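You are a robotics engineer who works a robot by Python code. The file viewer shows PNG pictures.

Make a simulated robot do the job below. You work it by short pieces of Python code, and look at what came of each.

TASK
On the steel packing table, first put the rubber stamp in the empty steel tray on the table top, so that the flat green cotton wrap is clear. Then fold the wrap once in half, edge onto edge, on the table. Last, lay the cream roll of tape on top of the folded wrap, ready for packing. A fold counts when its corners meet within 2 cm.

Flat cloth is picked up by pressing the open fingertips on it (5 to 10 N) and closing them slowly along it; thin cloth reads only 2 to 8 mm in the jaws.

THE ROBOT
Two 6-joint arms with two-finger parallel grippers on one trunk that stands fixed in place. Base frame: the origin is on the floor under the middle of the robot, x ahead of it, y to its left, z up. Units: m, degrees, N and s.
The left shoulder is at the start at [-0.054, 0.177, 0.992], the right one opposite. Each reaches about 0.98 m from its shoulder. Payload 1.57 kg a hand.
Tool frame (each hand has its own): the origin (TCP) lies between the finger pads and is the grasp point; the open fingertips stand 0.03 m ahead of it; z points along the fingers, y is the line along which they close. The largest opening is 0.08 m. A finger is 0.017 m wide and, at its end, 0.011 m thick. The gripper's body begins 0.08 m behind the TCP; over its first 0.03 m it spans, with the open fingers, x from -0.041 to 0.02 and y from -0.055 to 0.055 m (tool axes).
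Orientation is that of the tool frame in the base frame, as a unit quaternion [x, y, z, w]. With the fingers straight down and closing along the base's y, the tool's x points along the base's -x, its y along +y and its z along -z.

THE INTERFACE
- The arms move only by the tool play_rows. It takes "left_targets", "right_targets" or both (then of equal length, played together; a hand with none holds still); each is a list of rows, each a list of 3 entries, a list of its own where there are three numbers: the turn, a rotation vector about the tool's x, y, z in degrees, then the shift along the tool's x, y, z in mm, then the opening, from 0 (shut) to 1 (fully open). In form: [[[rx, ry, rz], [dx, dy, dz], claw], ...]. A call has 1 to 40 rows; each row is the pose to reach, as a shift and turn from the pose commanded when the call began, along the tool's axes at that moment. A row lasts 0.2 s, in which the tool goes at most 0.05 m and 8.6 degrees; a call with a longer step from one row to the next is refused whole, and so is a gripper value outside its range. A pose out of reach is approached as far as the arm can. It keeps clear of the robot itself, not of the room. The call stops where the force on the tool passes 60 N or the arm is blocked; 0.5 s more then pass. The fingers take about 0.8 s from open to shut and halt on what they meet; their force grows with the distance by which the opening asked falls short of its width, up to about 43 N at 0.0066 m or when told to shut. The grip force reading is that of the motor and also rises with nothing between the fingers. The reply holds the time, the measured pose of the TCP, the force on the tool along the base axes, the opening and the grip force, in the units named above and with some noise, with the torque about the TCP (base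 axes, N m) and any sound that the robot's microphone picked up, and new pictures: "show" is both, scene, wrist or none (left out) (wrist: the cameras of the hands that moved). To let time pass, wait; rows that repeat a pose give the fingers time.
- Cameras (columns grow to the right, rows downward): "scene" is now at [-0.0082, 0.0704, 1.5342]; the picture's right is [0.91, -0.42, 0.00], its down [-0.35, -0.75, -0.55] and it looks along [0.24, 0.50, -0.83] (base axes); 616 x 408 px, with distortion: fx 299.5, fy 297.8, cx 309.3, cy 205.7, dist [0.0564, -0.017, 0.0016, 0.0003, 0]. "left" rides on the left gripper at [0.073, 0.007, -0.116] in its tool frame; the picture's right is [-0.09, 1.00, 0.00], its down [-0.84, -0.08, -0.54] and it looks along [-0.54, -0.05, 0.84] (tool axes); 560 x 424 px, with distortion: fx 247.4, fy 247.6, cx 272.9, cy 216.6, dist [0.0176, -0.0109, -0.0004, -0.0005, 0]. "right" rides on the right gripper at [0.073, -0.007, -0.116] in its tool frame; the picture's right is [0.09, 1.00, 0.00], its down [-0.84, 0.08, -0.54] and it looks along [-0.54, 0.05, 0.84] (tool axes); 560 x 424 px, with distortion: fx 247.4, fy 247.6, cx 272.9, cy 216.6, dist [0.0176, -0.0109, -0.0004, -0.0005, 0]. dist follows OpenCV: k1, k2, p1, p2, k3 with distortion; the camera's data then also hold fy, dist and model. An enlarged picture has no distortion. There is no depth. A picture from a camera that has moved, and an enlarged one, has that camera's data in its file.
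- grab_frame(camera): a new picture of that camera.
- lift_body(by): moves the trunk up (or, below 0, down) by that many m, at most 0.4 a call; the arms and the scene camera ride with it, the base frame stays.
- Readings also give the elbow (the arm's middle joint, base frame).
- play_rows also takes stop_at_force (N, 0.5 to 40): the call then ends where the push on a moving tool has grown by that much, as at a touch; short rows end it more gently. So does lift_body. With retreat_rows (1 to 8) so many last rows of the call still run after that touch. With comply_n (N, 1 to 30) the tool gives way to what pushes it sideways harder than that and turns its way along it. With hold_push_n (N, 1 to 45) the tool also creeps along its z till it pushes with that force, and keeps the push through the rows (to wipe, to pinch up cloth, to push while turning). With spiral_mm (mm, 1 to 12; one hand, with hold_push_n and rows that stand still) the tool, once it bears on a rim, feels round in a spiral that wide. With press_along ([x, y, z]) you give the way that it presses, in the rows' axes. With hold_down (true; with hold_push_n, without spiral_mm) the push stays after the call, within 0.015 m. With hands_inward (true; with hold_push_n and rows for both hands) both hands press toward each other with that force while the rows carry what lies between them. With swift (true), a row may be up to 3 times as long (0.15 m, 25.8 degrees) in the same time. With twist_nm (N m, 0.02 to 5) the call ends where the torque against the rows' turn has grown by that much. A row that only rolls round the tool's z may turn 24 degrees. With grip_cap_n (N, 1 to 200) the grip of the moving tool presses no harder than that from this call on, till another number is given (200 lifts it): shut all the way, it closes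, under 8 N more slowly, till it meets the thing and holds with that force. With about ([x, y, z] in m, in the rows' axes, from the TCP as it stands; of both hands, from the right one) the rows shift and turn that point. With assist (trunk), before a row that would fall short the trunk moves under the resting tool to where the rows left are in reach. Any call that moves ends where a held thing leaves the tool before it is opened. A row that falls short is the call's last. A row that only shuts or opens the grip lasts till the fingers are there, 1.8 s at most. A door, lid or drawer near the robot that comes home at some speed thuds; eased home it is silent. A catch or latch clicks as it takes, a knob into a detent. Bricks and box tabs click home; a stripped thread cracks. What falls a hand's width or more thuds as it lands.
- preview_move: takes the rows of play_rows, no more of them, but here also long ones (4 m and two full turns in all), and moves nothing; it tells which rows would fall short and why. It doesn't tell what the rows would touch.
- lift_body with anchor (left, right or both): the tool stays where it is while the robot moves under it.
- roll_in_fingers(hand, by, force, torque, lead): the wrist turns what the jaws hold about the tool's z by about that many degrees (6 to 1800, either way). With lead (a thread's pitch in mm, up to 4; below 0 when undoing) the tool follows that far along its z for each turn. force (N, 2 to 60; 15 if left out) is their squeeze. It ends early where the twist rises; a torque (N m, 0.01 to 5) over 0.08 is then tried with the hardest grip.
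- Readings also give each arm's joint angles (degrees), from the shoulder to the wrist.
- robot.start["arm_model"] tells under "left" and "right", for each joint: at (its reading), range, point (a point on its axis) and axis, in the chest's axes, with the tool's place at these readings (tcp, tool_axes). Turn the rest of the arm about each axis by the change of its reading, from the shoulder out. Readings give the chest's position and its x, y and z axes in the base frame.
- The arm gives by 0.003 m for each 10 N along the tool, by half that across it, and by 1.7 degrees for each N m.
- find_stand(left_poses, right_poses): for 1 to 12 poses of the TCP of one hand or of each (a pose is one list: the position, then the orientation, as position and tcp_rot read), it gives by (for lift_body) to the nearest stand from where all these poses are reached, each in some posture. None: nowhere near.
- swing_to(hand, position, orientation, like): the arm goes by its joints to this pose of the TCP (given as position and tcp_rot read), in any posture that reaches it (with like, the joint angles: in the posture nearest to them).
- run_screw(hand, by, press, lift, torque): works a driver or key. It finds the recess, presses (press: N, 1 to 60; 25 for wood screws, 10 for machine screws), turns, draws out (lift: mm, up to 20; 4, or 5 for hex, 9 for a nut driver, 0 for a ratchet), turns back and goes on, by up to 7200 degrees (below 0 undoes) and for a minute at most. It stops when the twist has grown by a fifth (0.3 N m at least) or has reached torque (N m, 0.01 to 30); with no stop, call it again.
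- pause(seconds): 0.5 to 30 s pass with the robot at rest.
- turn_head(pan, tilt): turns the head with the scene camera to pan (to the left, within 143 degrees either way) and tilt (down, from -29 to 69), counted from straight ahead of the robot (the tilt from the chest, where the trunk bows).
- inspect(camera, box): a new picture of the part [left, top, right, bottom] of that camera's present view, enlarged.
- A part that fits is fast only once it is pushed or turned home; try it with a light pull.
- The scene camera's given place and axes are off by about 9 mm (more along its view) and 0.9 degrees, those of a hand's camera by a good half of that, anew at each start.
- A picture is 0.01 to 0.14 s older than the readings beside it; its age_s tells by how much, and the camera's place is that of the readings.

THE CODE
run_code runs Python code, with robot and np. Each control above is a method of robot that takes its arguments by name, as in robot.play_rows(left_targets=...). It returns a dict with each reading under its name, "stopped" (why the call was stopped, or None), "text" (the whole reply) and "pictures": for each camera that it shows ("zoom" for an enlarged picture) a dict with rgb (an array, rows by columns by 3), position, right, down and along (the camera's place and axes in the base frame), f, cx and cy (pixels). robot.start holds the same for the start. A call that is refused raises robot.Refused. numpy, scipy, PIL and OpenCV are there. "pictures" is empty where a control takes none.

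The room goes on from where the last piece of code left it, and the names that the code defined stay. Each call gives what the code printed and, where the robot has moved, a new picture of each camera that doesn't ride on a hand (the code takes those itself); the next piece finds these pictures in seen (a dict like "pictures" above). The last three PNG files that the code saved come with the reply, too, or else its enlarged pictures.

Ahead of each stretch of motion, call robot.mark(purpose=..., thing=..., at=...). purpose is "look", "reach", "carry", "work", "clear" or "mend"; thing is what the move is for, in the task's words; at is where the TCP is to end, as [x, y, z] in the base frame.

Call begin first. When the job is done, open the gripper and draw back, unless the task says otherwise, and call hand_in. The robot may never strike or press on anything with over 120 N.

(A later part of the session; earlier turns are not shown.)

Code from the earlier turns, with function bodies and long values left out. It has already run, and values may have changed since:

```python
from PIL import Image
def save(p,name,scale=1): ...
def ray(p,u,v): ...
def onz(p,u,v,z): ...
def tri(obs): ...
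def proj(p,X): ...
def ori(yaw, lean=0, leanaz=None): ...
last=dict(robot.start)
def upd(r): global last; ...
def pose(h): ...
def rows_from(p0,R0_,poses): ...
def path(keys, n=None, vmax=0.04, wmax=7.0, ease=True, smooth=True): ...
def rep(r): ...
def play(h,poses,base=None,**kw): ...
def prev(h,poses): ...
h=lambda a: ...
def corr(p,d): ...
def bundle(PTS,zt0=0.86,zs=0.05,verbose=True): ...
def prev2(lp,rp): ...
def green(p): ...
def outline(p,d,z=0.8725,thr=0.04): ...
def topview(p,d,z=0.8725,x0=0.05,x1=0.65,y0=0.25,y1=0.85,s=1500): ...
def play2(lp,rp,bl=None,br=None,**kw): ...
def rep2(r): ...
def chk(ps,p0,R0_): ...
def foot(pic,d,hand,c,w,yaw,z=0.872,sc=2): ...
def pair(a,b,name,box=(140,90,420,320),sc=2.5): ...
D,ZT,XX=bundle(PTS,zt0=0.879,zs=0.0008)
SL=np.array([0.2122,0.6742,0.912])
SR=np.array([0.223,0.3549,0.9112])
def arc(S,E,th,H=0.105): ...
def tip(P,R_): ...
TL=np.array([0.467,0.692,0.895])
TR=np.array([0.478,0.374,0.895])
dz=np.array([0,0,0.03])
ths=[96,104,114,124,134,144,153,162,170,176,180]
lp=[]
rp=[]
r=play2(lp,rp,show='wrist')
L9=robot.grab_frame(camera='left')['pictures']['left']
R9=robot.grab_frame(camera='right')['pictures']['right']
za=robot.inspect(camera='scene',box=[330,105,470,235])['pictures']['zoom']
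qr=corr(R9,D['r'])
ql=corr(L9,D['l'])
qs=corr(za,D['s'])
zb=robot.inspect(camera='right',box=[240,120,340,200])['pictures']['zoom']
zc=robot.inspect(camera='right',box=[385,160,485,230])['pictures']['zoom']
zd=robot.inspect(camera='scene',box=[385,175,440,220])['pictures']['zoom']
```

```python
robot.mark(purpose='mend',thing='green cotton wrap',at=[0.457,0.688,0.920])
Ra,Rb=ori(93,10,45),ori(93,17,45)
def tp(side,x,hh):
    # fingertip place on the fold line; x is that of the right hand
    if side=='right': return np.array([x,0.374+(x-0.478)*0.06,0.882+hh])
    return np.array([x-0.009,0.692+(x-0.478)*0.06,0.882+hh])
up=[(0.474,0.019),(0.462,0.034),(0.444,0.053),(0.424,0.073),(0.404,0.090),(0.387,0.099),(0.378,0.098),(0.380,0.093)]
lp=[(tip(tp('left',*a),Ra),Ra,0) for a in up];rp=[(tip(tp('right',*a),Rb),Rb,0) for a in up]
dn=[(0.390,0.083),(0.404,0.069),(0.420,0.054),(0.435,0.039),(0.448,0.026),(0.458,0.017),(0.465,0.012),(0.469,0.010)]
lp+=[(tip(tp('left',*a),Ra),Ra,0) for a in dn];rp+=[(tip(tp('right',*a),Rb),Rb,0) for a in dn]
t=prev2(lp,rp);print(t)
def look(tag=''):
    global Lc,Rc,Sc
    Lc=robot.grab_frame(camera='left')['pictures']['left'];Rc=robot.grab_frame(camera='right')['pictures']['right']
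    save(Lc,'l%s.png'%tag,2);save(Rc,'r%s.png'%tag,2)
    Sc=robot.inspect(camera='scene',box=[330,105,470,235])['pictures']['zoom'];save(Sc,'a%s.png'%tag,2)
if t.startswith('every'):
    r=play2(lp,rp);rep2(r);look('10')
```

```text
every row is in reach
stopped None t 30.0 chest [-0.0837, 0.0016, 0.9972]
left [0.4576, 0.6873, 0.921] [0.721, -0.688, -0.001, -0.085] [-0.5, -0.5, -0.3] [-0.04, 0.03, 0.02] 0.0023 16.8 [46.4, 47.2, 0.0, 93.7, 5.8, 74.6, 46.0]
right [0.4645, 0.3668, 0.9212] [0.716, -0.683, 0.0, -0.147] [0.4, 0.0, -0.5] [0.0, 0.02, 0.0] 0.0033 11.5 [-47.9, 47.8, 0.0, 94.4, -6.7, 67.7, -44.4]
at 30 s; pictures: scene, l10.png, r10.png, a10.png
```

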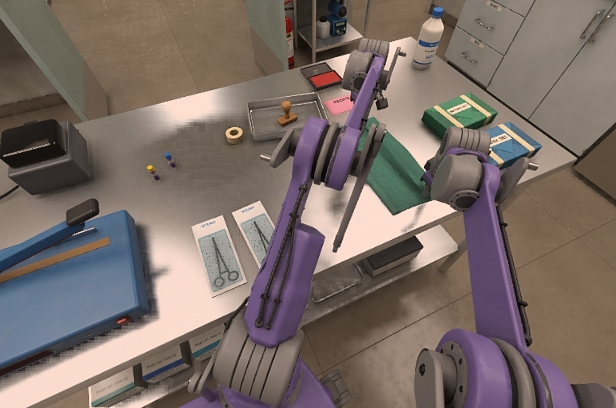

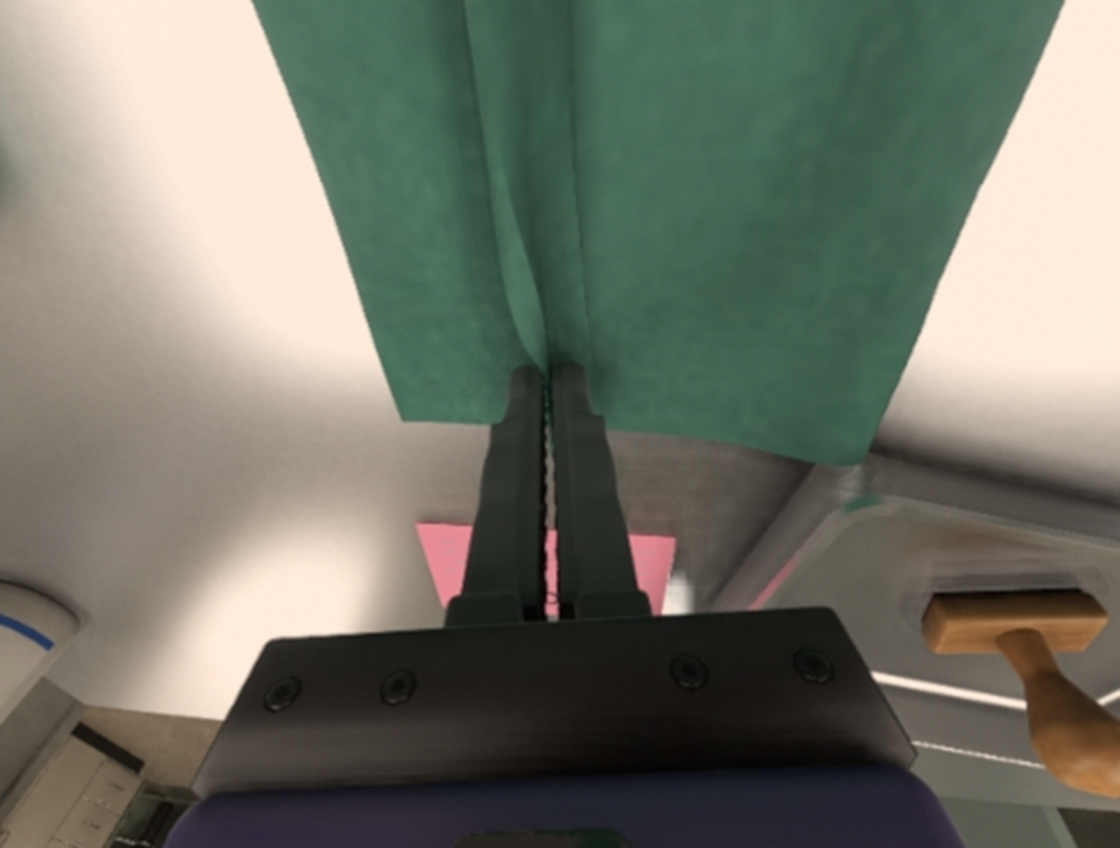

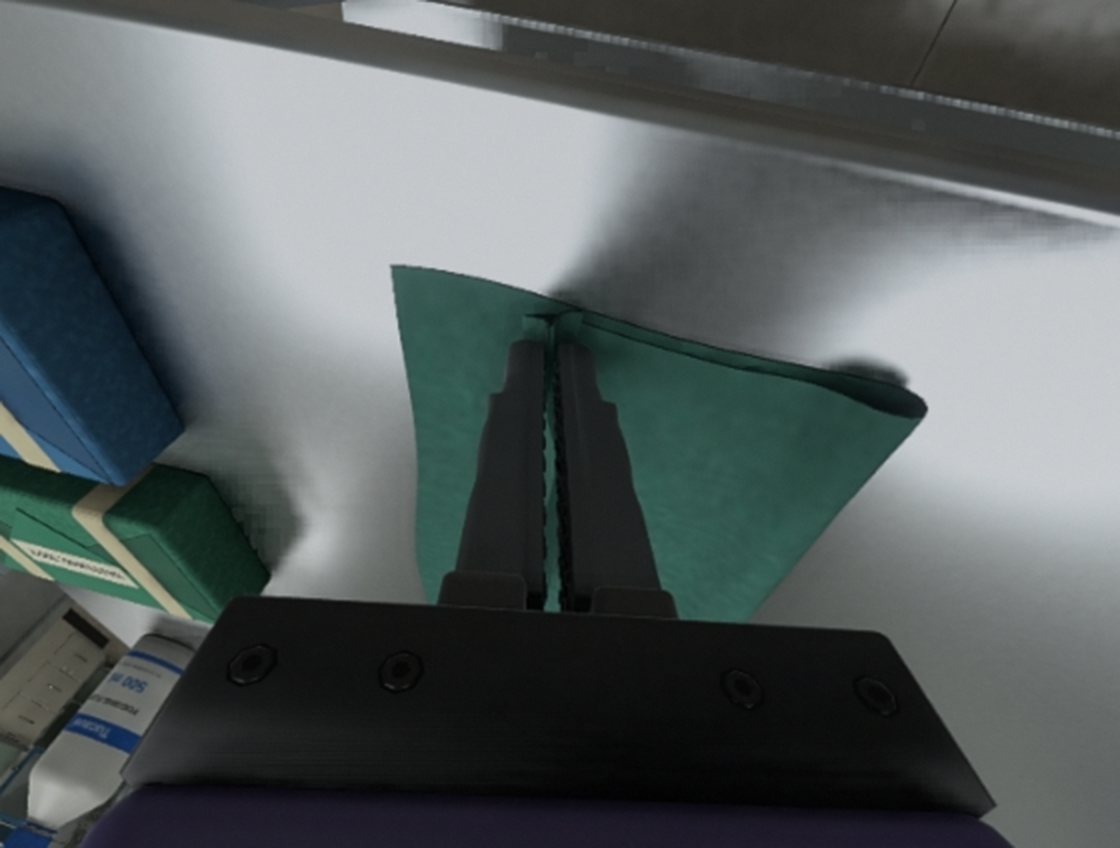

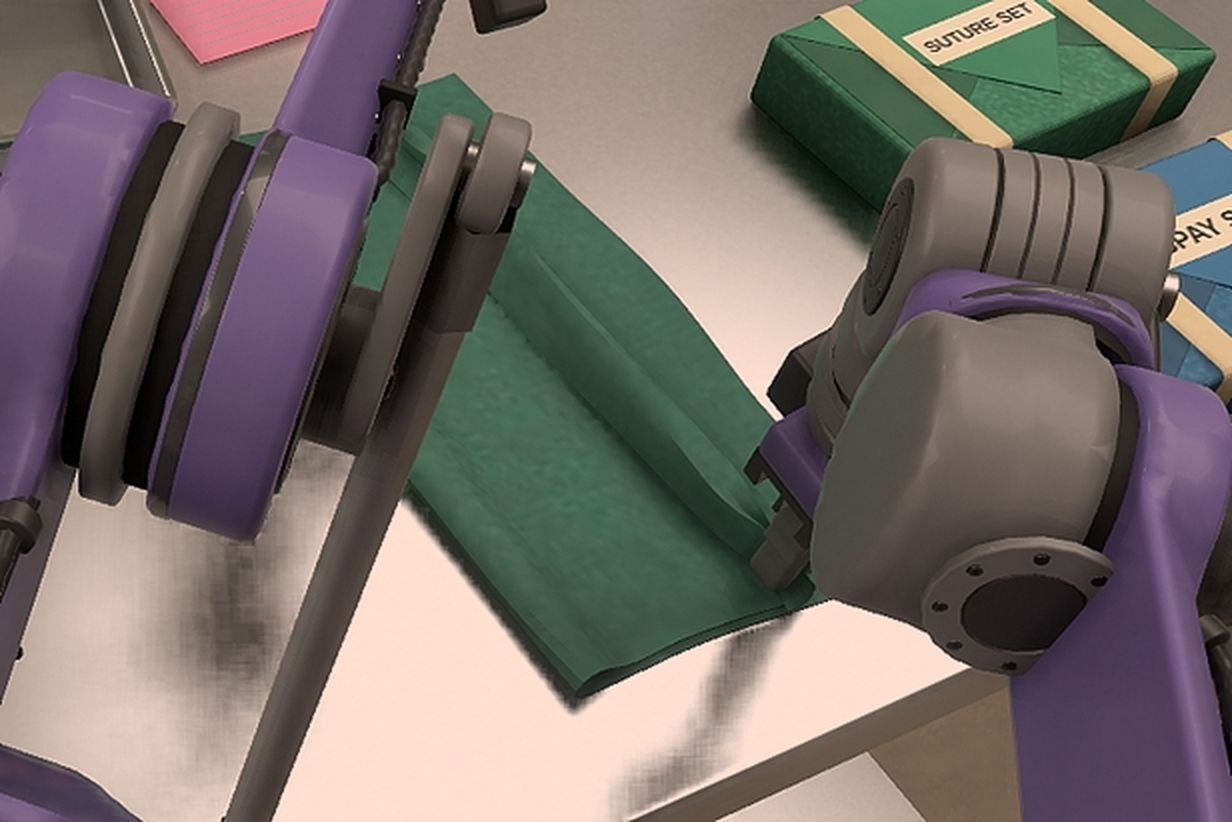

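```python
qr=corr(Rc,D['r']);ql=corr(Lc,D['l']);qs=corr(Sc,D['s'])
print('A',onz(qr,*h((390,265)),0.8803),'B',onz(ql,*h((401,421)),0.8803),onz(qs,*h((455,73)),0.8803))
print('crease near',tri([(qr,*h((927,410))),(qs,*h((574,690)))]))
for z in (0.888,):
    print(z,'R',onz(qr,*h((927,410)),z),onz(qr,*h((753,620)),z),'L',onz(ql,*h((866,455)),z),onz(ql,*h((958,245)),z),onz(ql,*h((1063,0)),z),'S',onz(qs,*h((574,690)),z),onz(qs,*h((411,482)),z))
zb=robot.inspect(camera='right',box=[240,120,340,200])['pictures']['zoom'];save(zb,'b.png',2)
zc=robot.inspect(camera='left',box=[220,110,330,220])['pictures']['zoom'];save(zc,'c.png',2)
print(proj(corr(zb,D['r']),tp('right',0.470,0.010))*2)
```

```text
A [0.5297 0.3563 0.8803] B [0.5248 0.7162 0.8803] [0.5237 0.7147 0.8803]
crease near (array([0.3558, 0.3595, 0.8873]), [0.0003, 0.0003])
0.888 R [0.3563 0.3593 0.888 ] [0.3508 0.4991 0.888 ] L [0.349 0.72  0.888] [0.3515 0.6456 0.888 ] [0.3526 0.5961 0.888 ] S [0.3553 0.3589 0.888 ] [0.3526 0.4813 0.888 ]
[[394.898  667.9269]]
at 30 s; pictures: b.png, c.png
```

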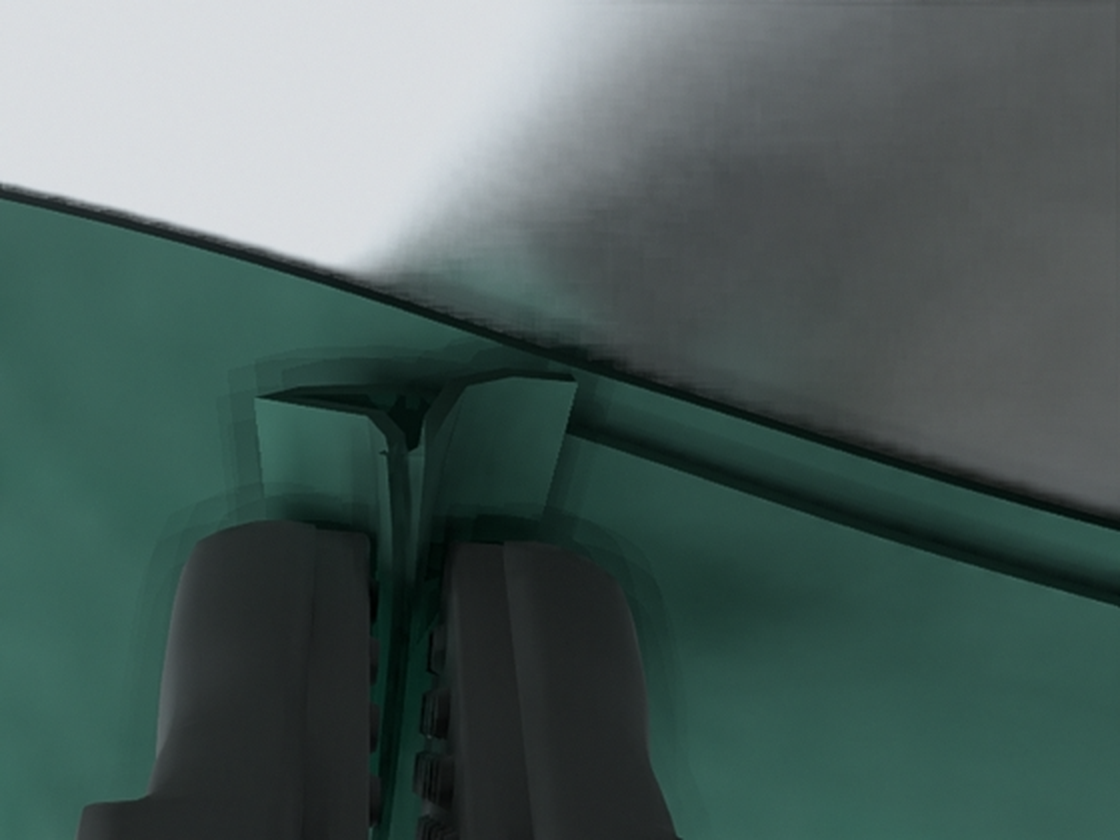

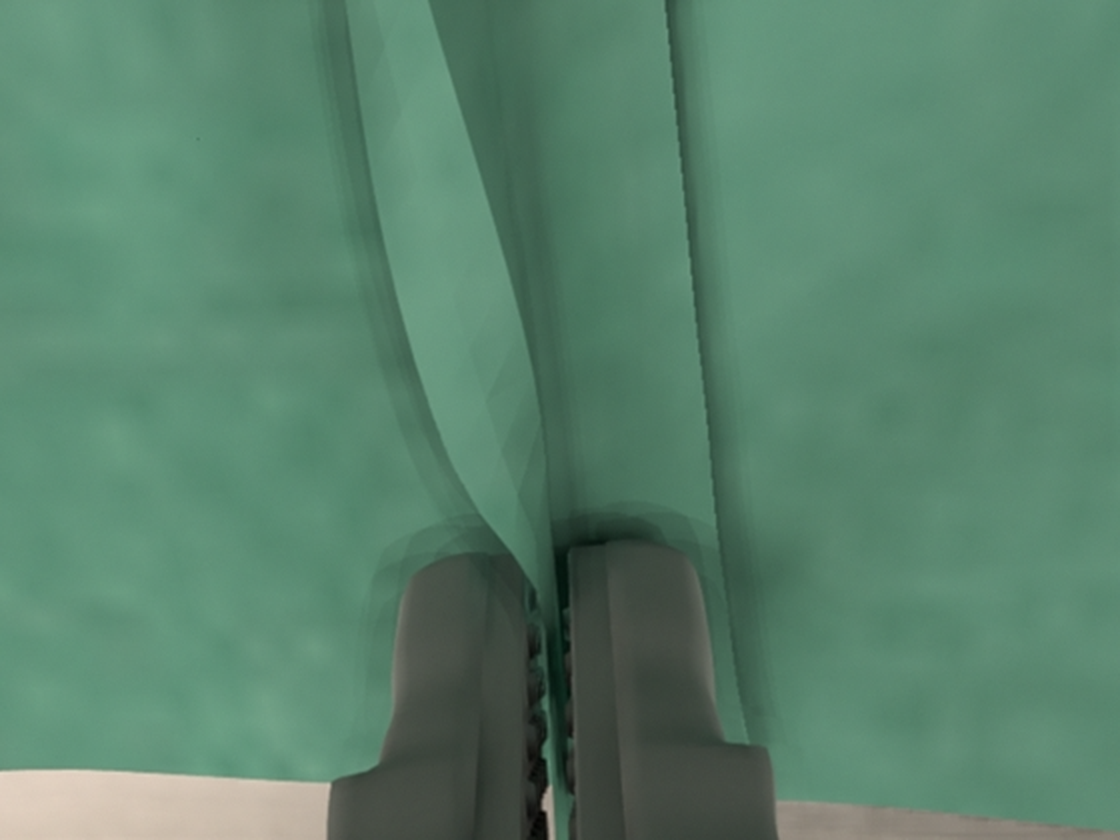

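```python
robot.mark(purpose='clear',thing='green cotton wrap',at=[0.492,0.689,0.925])
ws=[10,22,36,50,62,70,70]
sh=[0,5,11,18,25,31,34]
rows=[[[0,0,0],[0,-s,0],w/80] for w,s in zip(ws,sh)]
r=upd(robot.play_rows(left_targets=rows,right_targets=rows));rep2(r);look('11')
```

```text
stopped None t 36.5 chest [-0.0836, 0.0016, 0.9972]
left [0.4911, 0.6891, 0.9246] [0.721, -0.688, 0.003, -0.087] [-0.2, -0.3, -0.1] [-0.01, -0.01, -0.01] 0.0695 0.0 [44.6, 53.4, 0.0, 87.0, 5.8, 74.3, 47.8]
right [0.4972, 0.368, 0.9313] [0.717, -0.682, 0.0, -0.146] [-0.4, -0.5, 0.1] [-0.02, 0.01, 0.03] 0.0698 0.0 [-46.0, 53.9, 0.0, 86.9, -5.9, 67.7, -46.5]
at 37 s; pictures: scene, l11.png, r11.png, a11.png
```

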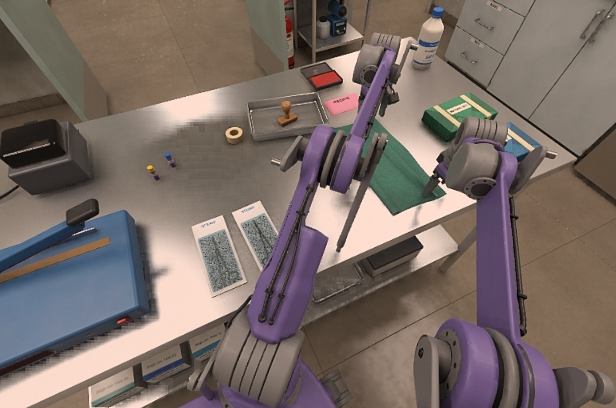

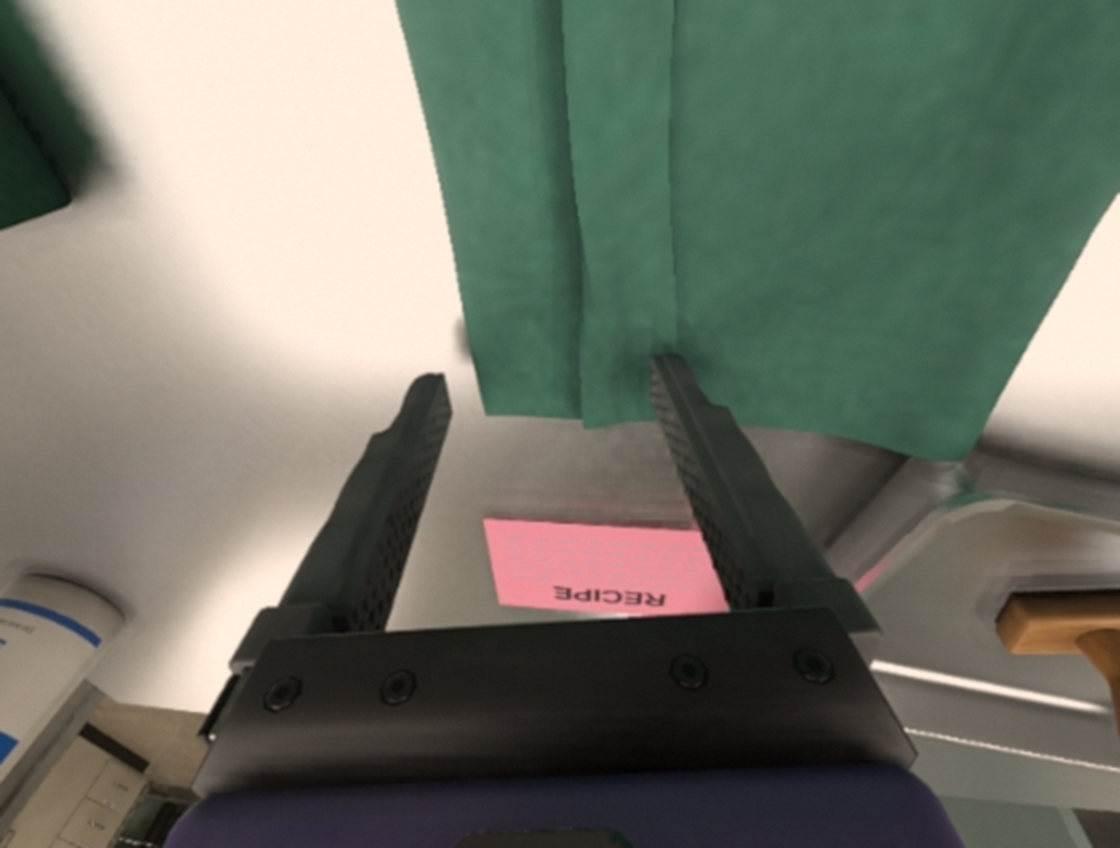

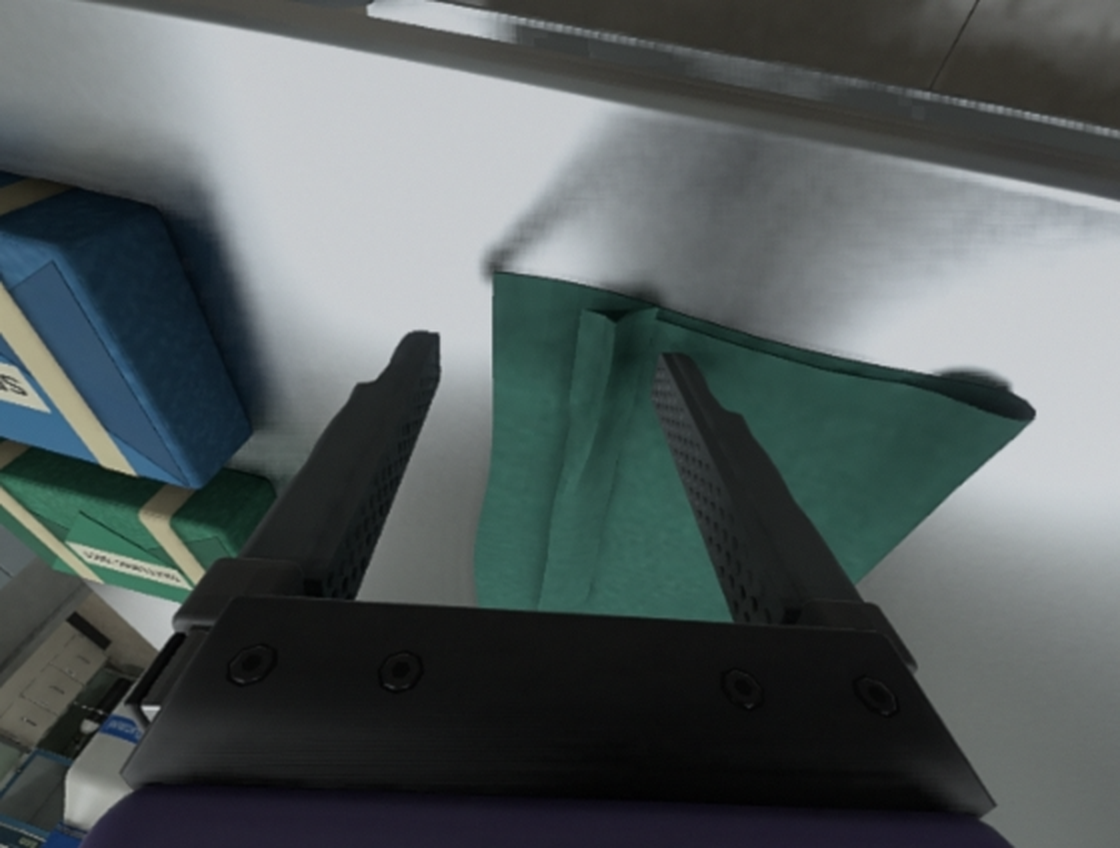

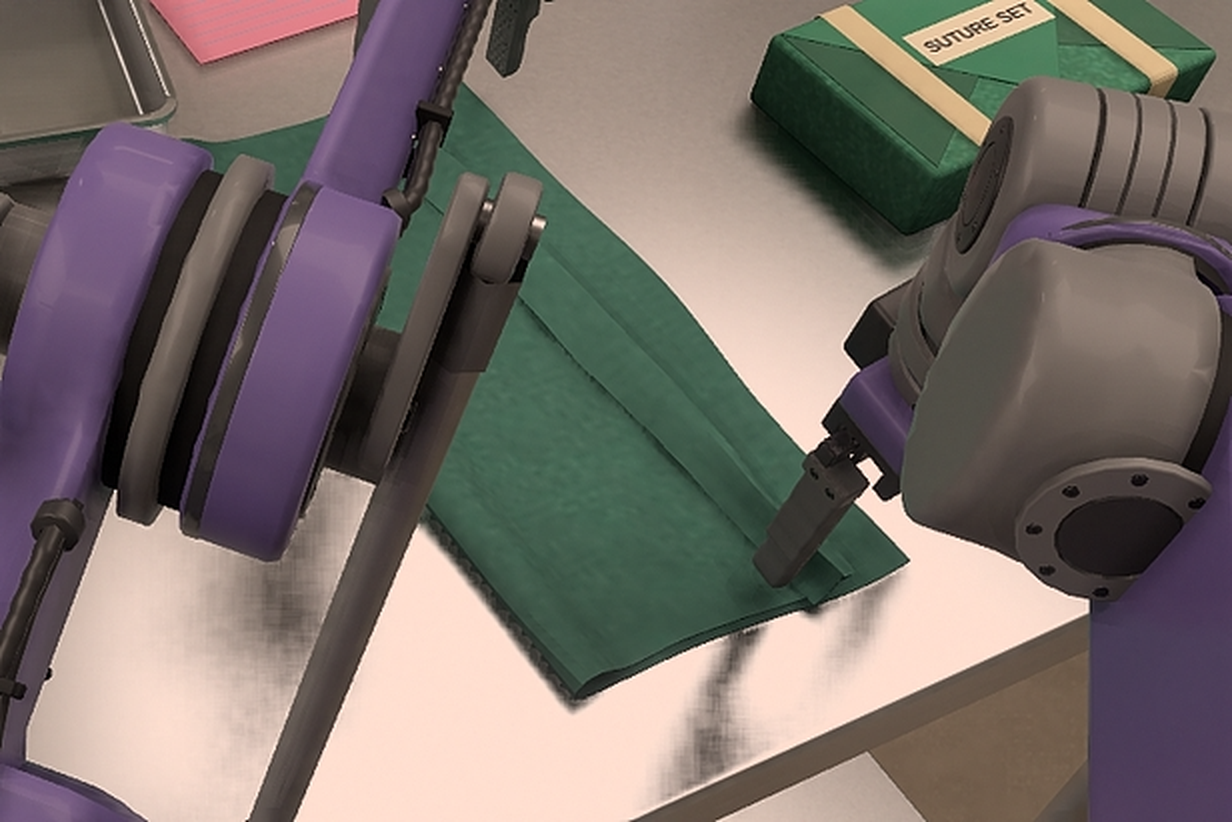

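```python
zb=robot.inspect(camera='right',box=[270,130,365,205])['pictures']['zoom'];save(zb,'b.png',2)
zc=robot.inspect(camera='left',box=[260,140,370,230])['pictures']['zoom'];save(zc,'c.png',2)
zd=robot.inspect(camera='scene',box=[400,165,440,195])['pictures']['zoom'];save(zd,'d.png',2)
qr=corr(Rc,D['r']);ql=corr(Lc,D['l']);qs=corr(Sc,D['s'])
for z in (0.885,0.892):
  print(z,'R tail',onz(qr,*h((657,308)),z),'fold',onz(qr,*h((582,310)),z),'L tail',onz(ql,*h((677,340)),z),'fold',onz(ql,*h((583,428)),z),onz(ql,*h((583,340)),z),'mid',onz(ql,*h((675,0)),z),onz(ql,*h((563,0)),z))
for s in ('left','right'):
    p,R_=pose(s);print(s,'rear tip',p+R_.apply([0,0.035,0.03]),'front',p+R_.apply([0,-0.035,0.03]))
```

```text
0.885 R tail [0.473  0.3541 0.885 ] fold [0.4962 0.3607 0.885 ] L tail [0.4537 0.6787 0.885 ] fold [0.4851 0.7174 0.885 ] [0.4849 0.679  0.885 ] mid [0.4638 0.5935 0.885 ] [0.489  0.5921 0.885 ]
0.892 R tail [0.4735 0.3504 0.892 ] fold [0.4956 0.3566 0.892 ] L tail [0.4547 0.6748 0.892 ] fold [0.4847 0.7117 0.892 ] [0.4845 0.6751 0.892 ] mid [0.4644 0.5936 0.892 ] [0.4884 0.5923 0.892 ]
left rear tip [0.4601 0.6914 0.8905] front [0.5295 0.6941 0.8996]
right rear tip [0.469  0.3733 0.8953] front [0.5374 0.3752 0.9099]
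at 37 s; pictures: b.png, c.png, d.png
```

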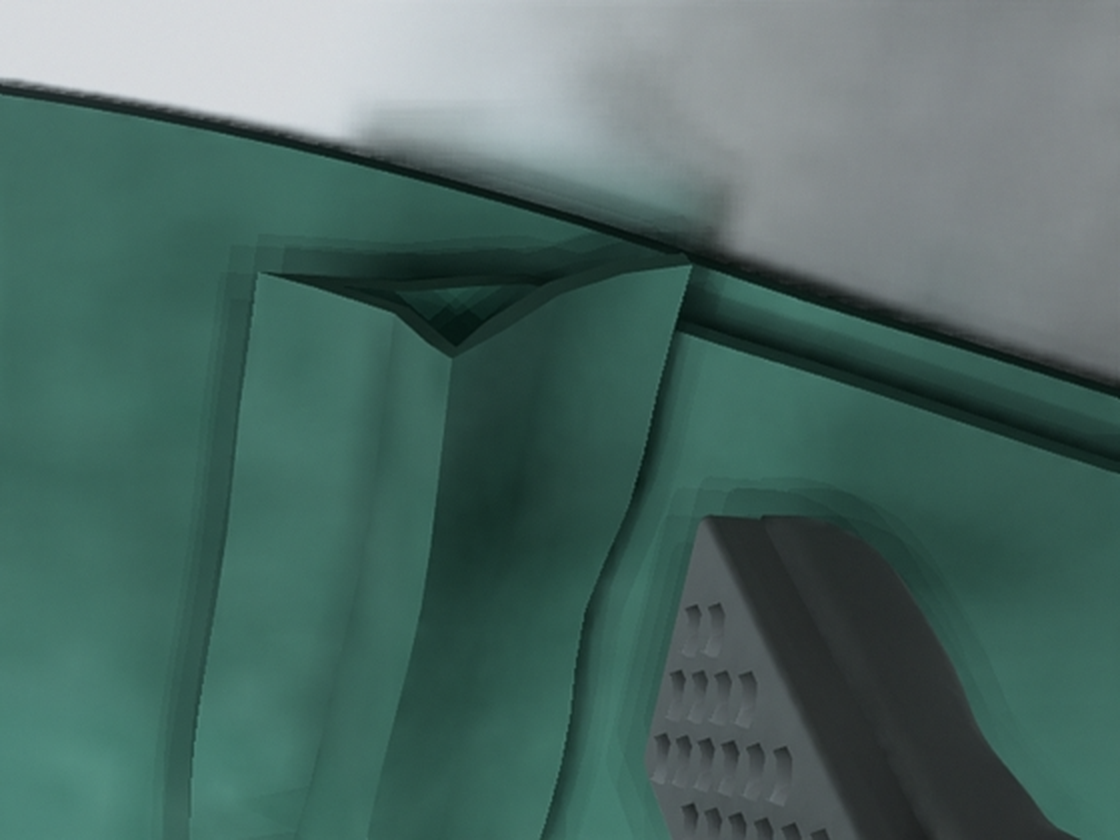

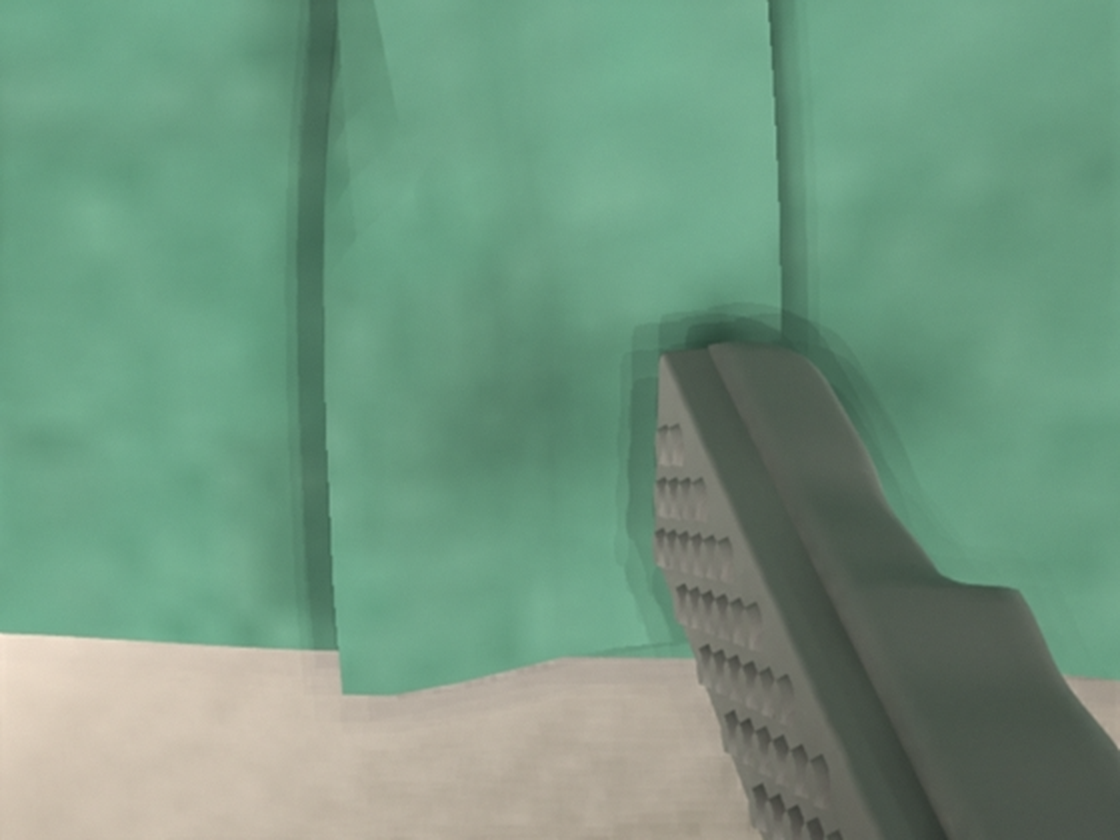

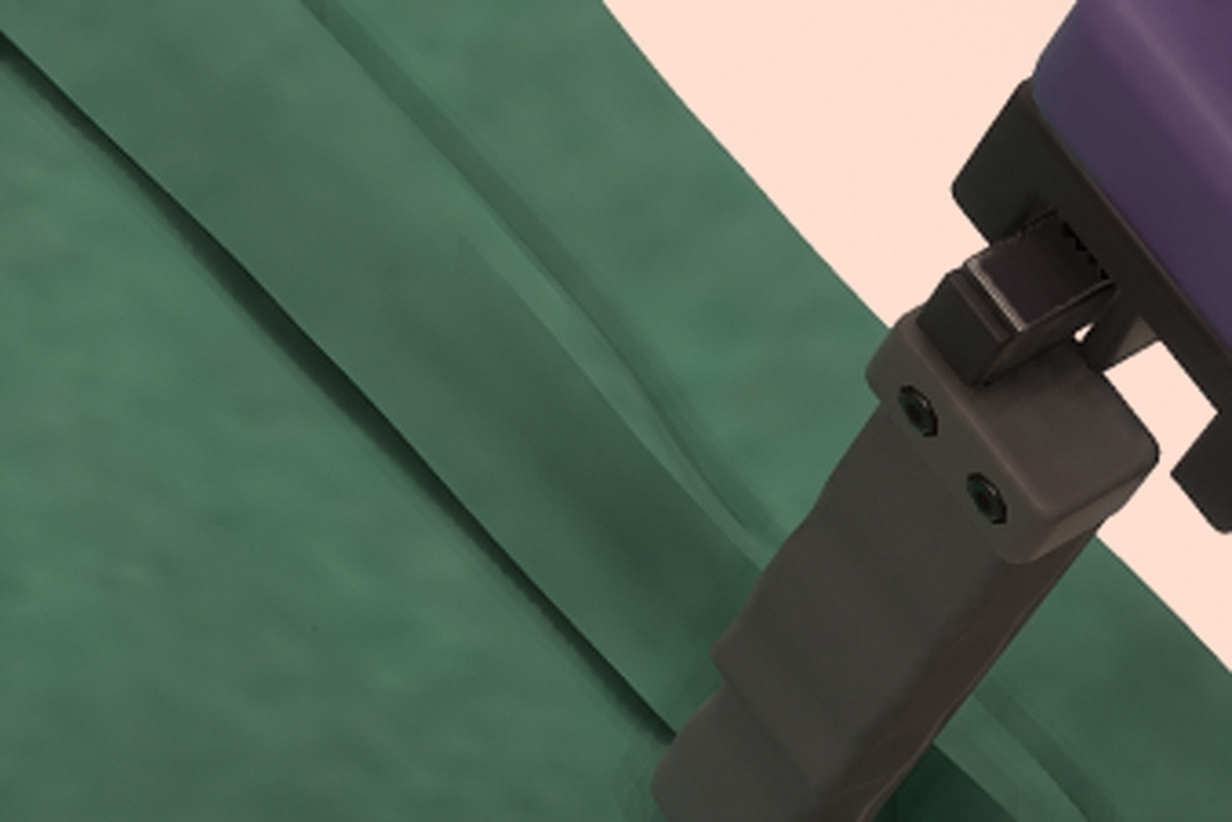

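```python
def rear(P,R_,w): return np.array(P)-R_.apply([0,w/2,0.03])   # TCP for a place of the rear fingertip
def rears():
    for s in ('left','right'):
        p,R_=pose(s);w=last[s+'_gripper_width'];print(s,'rear tip',p+R_.apply([0,w/2,0.03]),'w',w,'F',last[s+'_contact_force'])
print('pack',onz(qr,*h((250,432)),0.88),onz(qr,*h((275,500)),0.88),onz(qs,*h((915,232)),0.88),onz(qs,*h((752,100)),0.88))
for w,ll,lr in ((0.07,10,17),(0.04,10,17),(0.04,13,21),(0.04,15,24)):
    Ra_,Rb_=ori(93,ll,45),ori(93,lr,45)
    print(w,ll,lr,prev2([(rear([0.526,0.694,0.888],Ra_,w),Ra_,w/.08)],[(rear([0.532,0.376,0.888],Rb_,w),Rb_,w/.08)]))
robot.mark(purpose='mend',thing='green cotton wrap',at=rear([0.526,0.694,0.888],Ra,0.04).tolist())
w=0.07
lk=[(0.455,0.8905),(0.449,0.889),(0.448,0.8865),(0.448,0.8865)]
rk=[(0.467,0.893),(0.465,0.890),(0.464,0.8875),(0.464,0.8875)]
lp=[(rear([x,0.691,z],Ra,w),Ra,w/.08) for x,z in lk];rp=[(rear([x,0.3733,z],Rb,w),Rb,w/.08) for x,z in rk]
r=play2(lp,rp);rep2(r);rears()
def look2(name='p.png'):
    global Lc,Rc,Zl,Zr
    Lc=robot.grab_frame(camera='left')['pictures']['left'];Rc=robot.grab_frame(camera='right')['pictures']['right']
    Zl=robot.inspect(camera='left',box=[200,90,380,250])['pictures']['zoom'];Zr=robot.inspect(camera='right',box=[200,110,380,270])['pictures']['zoom']
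    im=Image.fromarray(np.hstack([Zl['rgb'],Zr['rgb']]).astype(np.uint8));im.resize((int(im.width*1.5),int(im.height*1.5)),Image.LANCZOS).save(name)
look2()
```

```text
pack [0.6559 0.4768 0.88  ] [0.6591 0.5368 0.88  ] [0.6634 0.5146 0.88  ] [0.6517 0.6291 0.88  ]
0.07 10 17 left hand would fall short: row 1 (row 1: the arm is stretched; short by 0.027 m and 0.0 degrees; the last pose is in reach with the trunk moved by 0.05 m; with assist the robot looks for a place from which the rows are in reach)
right hand would fall short: row 1 (row 1: the arm is stretched; short by 0.022 m and 0.0 degrees; the last pose is in reach with the trunk moved by 0.05 m; with assist the robot looks for a place from which the rows are in reach)
0.04 10 17 left hand would fall short: row 1 (row 1: the arm is stretched; short by 0.011 m and 0.0 degrees; the last pose is in reach with the trunk moved by 0.05 m; with assist the robot looks for a place from which the rows are in reach)
right hand would fall short: row 1 (row 1: the arm is stretched; short by 0.005 m and 0.0 degrees; the last pose is in reach with the trunk moved by 0.05 m; with assist the robot looks for a place from which the rows are in reach)
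0.04 13 21 every row is in reach
0.04 15 24 every row is in reach
stopped None t 37.6 chest [-0.0838, 0.0015, 0.9972]
left [0.4783, 0.6885, 0.9205] [0.724, -0.684, -0.001, -0.085] [1.0, 0.0, -0.4] [-0.06, 0.02, 0.01] 0.0695 0.2 [45.1, 51.0, 0.0, 90.0, 5.4, 74.5, 47.8]
right [0.4906, 0.3694, 0.9229] [0.717, -0.682, 0.003, -0.146] [0.3, -0.3, 1.8] [0.03, 0.07, 0.04] 0.0695 0.0 [-46.5, 52.9, 0.0, 89.5, -6.6, 67.6, -46.0]
left rear tip [0.4473 0.6905 0.8867] w 0.0695 F [1.0, 0.0, -0.4]
right rear tip [0.4628 0.3746 0.8868] w 0.0695 F [0.3, -0.3, 1.8]
at 38 s; pictures: scene, p.png
```

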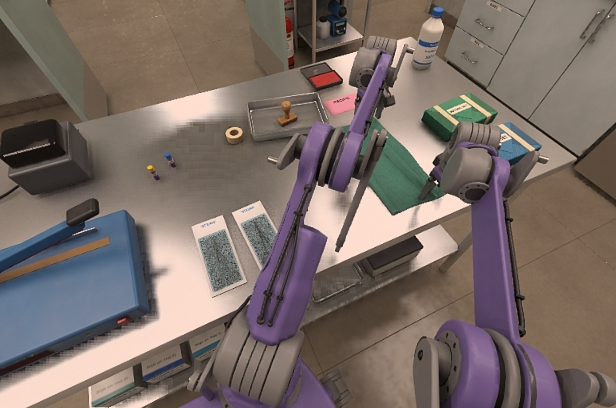

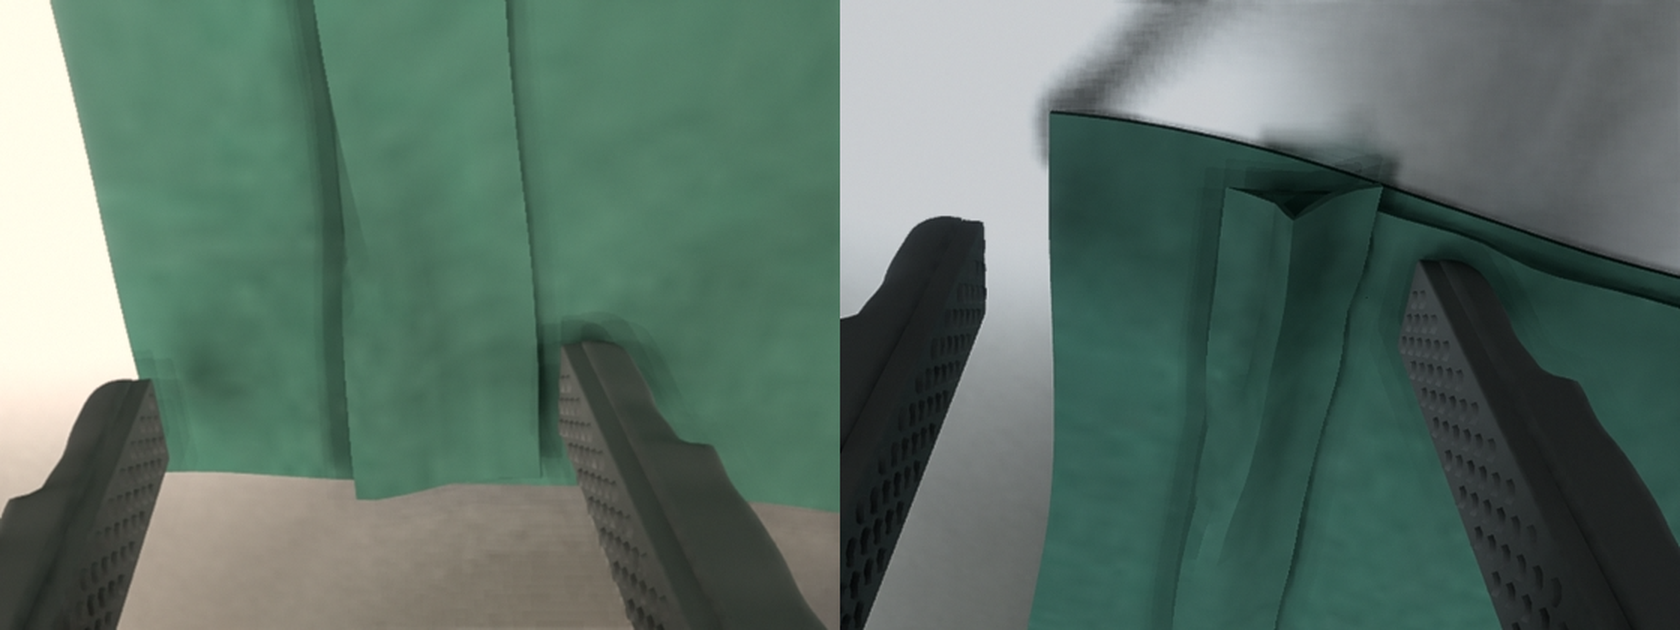

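```python
def wipe(xl0,xl1,xr0,xr1,zl0,zl1,zr0,zr1,w0,w1,ll0,ll1,lr0,lr1,n,yl=0.691,yr=0.3745):
    lp=[];rp=[]
    for i in range(1,n+1):
        k=i/n;f=lambda a,b:a+(b-a)*k
        w=f(w0,w1);wl=w0+(w1-w0)*min(1,(i+0.6)/n)
        A_,B_=ori(93,f(ll0,ll1),45),ori(93,f(lr0,lr1),45)
        lp.append((rear([f(xl0,xl1),yl+0.04*(f(xl0,xl1)-0.45),f(zl0,zl1)],A_,w),A_,wl/.08))
        rp.append((rear([f(xr0,xr1),yr+0.04*(f(xr0,xr1)-0.465),f(zr0,zr1)],B_,w),B_,wl/.08))
    return lp,rp
lp,rp=wipe(0.4473,0.477,0.4628,0.492,0.8872,0.8874,0.8892,0.8894,0.0695,0.046,10,11,17,18,6)
rp=[(rear([0.4635,0.3746,0.8892],Rb,0.0695),Rb,0.0695/.08)]+rp
lp=[(rear([0.448,0.6905,0.8872],Ra,0.0695),Ra,0.0695/.08)]+lp
r=play2(lp,rp);rep2(r);rears();look2()
Sc=robot.inspect(camera='scene',box=[330,105,470,235])['pictures']['zoom'];save(Sc,'a.png',2)
```

```text
stopped None t 39.9 chest [-0.0837, 0.0017, 0.9971]
left [0.4964, 0.6904, 0.9217] [0.722, -0.685, 0.002, -0.097] [-0.3, 0.5, -0.1] [0.01, 0.0, -0.02] 0.0456 0.1 [44.3, 53.0, 0.0, 88.2, 5.5, 73.0, 48.3]
right [0.5079, 0.3683, 0.9222] [0.716, -0.68, 0.008, -0.159] [-1.1, -0.1, 0.2] [0.0, 0.02, 0.04] 0.0456 0.0 [-45.5, 54.6, 0.0, 88.2, -6.5, 65.9, -46.9]
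left rear tip [0.4779 0.6935 0.889 ] w 0.0456 F [-0.3, 0.5, -0.1]
right rear tip [0.4926 0.3742 0.8883] w 0.0456 F [-1.1, -0.1, 0.2]
at 40 s; pictures: scene, p.png, a.png
```

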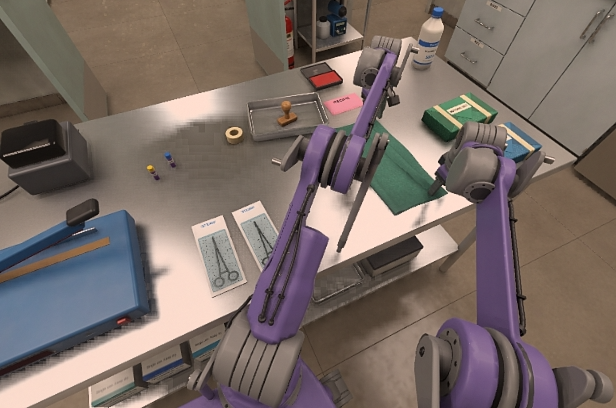

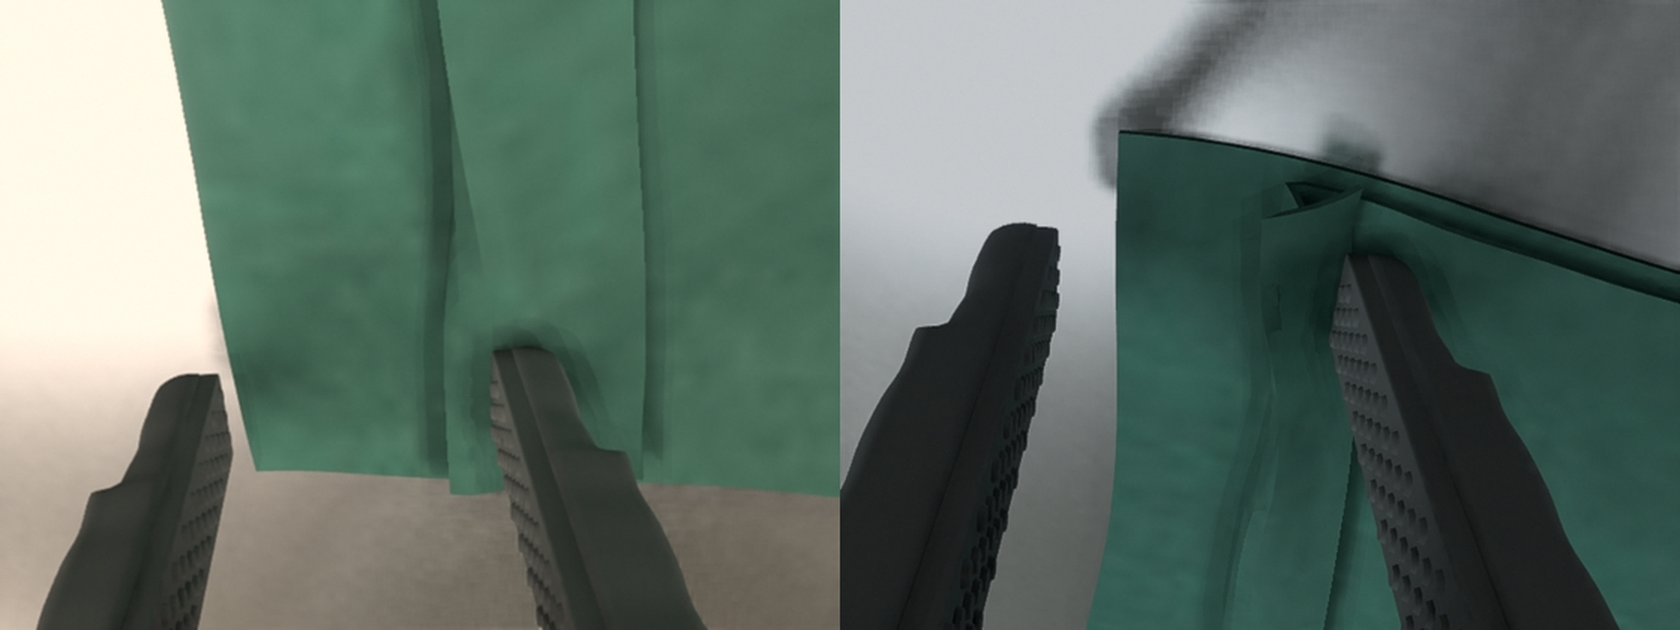

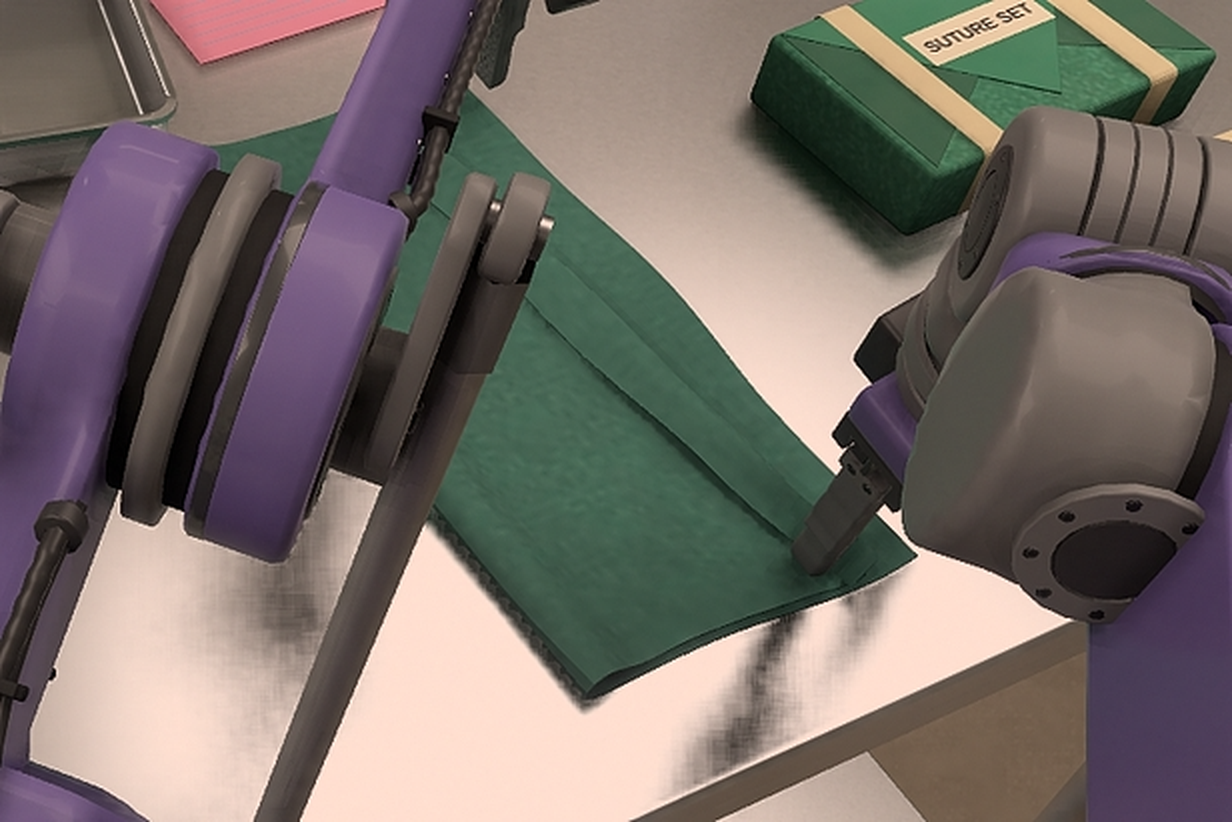

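```python
zb=robot.inspect(camera='right',box=[255,130,345,200])['pictures']['zoom'];save(zb,'b.png',2)
zd=robot.inspect(camera='scene',box=[405,170,441,197])['pictures']['zoom'];save(zd,'d.png',2)
save(Rc,'r.png',2)
qr=corr(Zr,D['r']);ql=corr(Zl,D['l'])
f=lambda u,v:(u/1.5,v/1.5)
print('A',onz(qr,*f(1119-840,130),0.8803),'B',onz(ql,*f(257,470),0.8803))
print('R tail',onz(qr,*f(1362-840,190),0.887),'apex',onz(qr,*f(1262-840,218),0.894),'old fold',onz(qr,*f(1285-840,183),0.887))
print('L tail',onz(ql,*f(645,350),0.887),'fold',onz(ql,*f(445,350),0.889))
```

```text
A [0.5341 0.3566 0.8803] B [0.5229 0.7158 0.8803]
R tail [0.4936 0.3528 0.887 ] apex [0.507  0.3573 0.894 ] old fold [0.5052 0.3548 0.887 ]
L tail [0.4521 0.6813 0.887 ] fold [0.4848 0.681  0.889 ]
at 40 s; pictures: b.png, d.png, r.png
```

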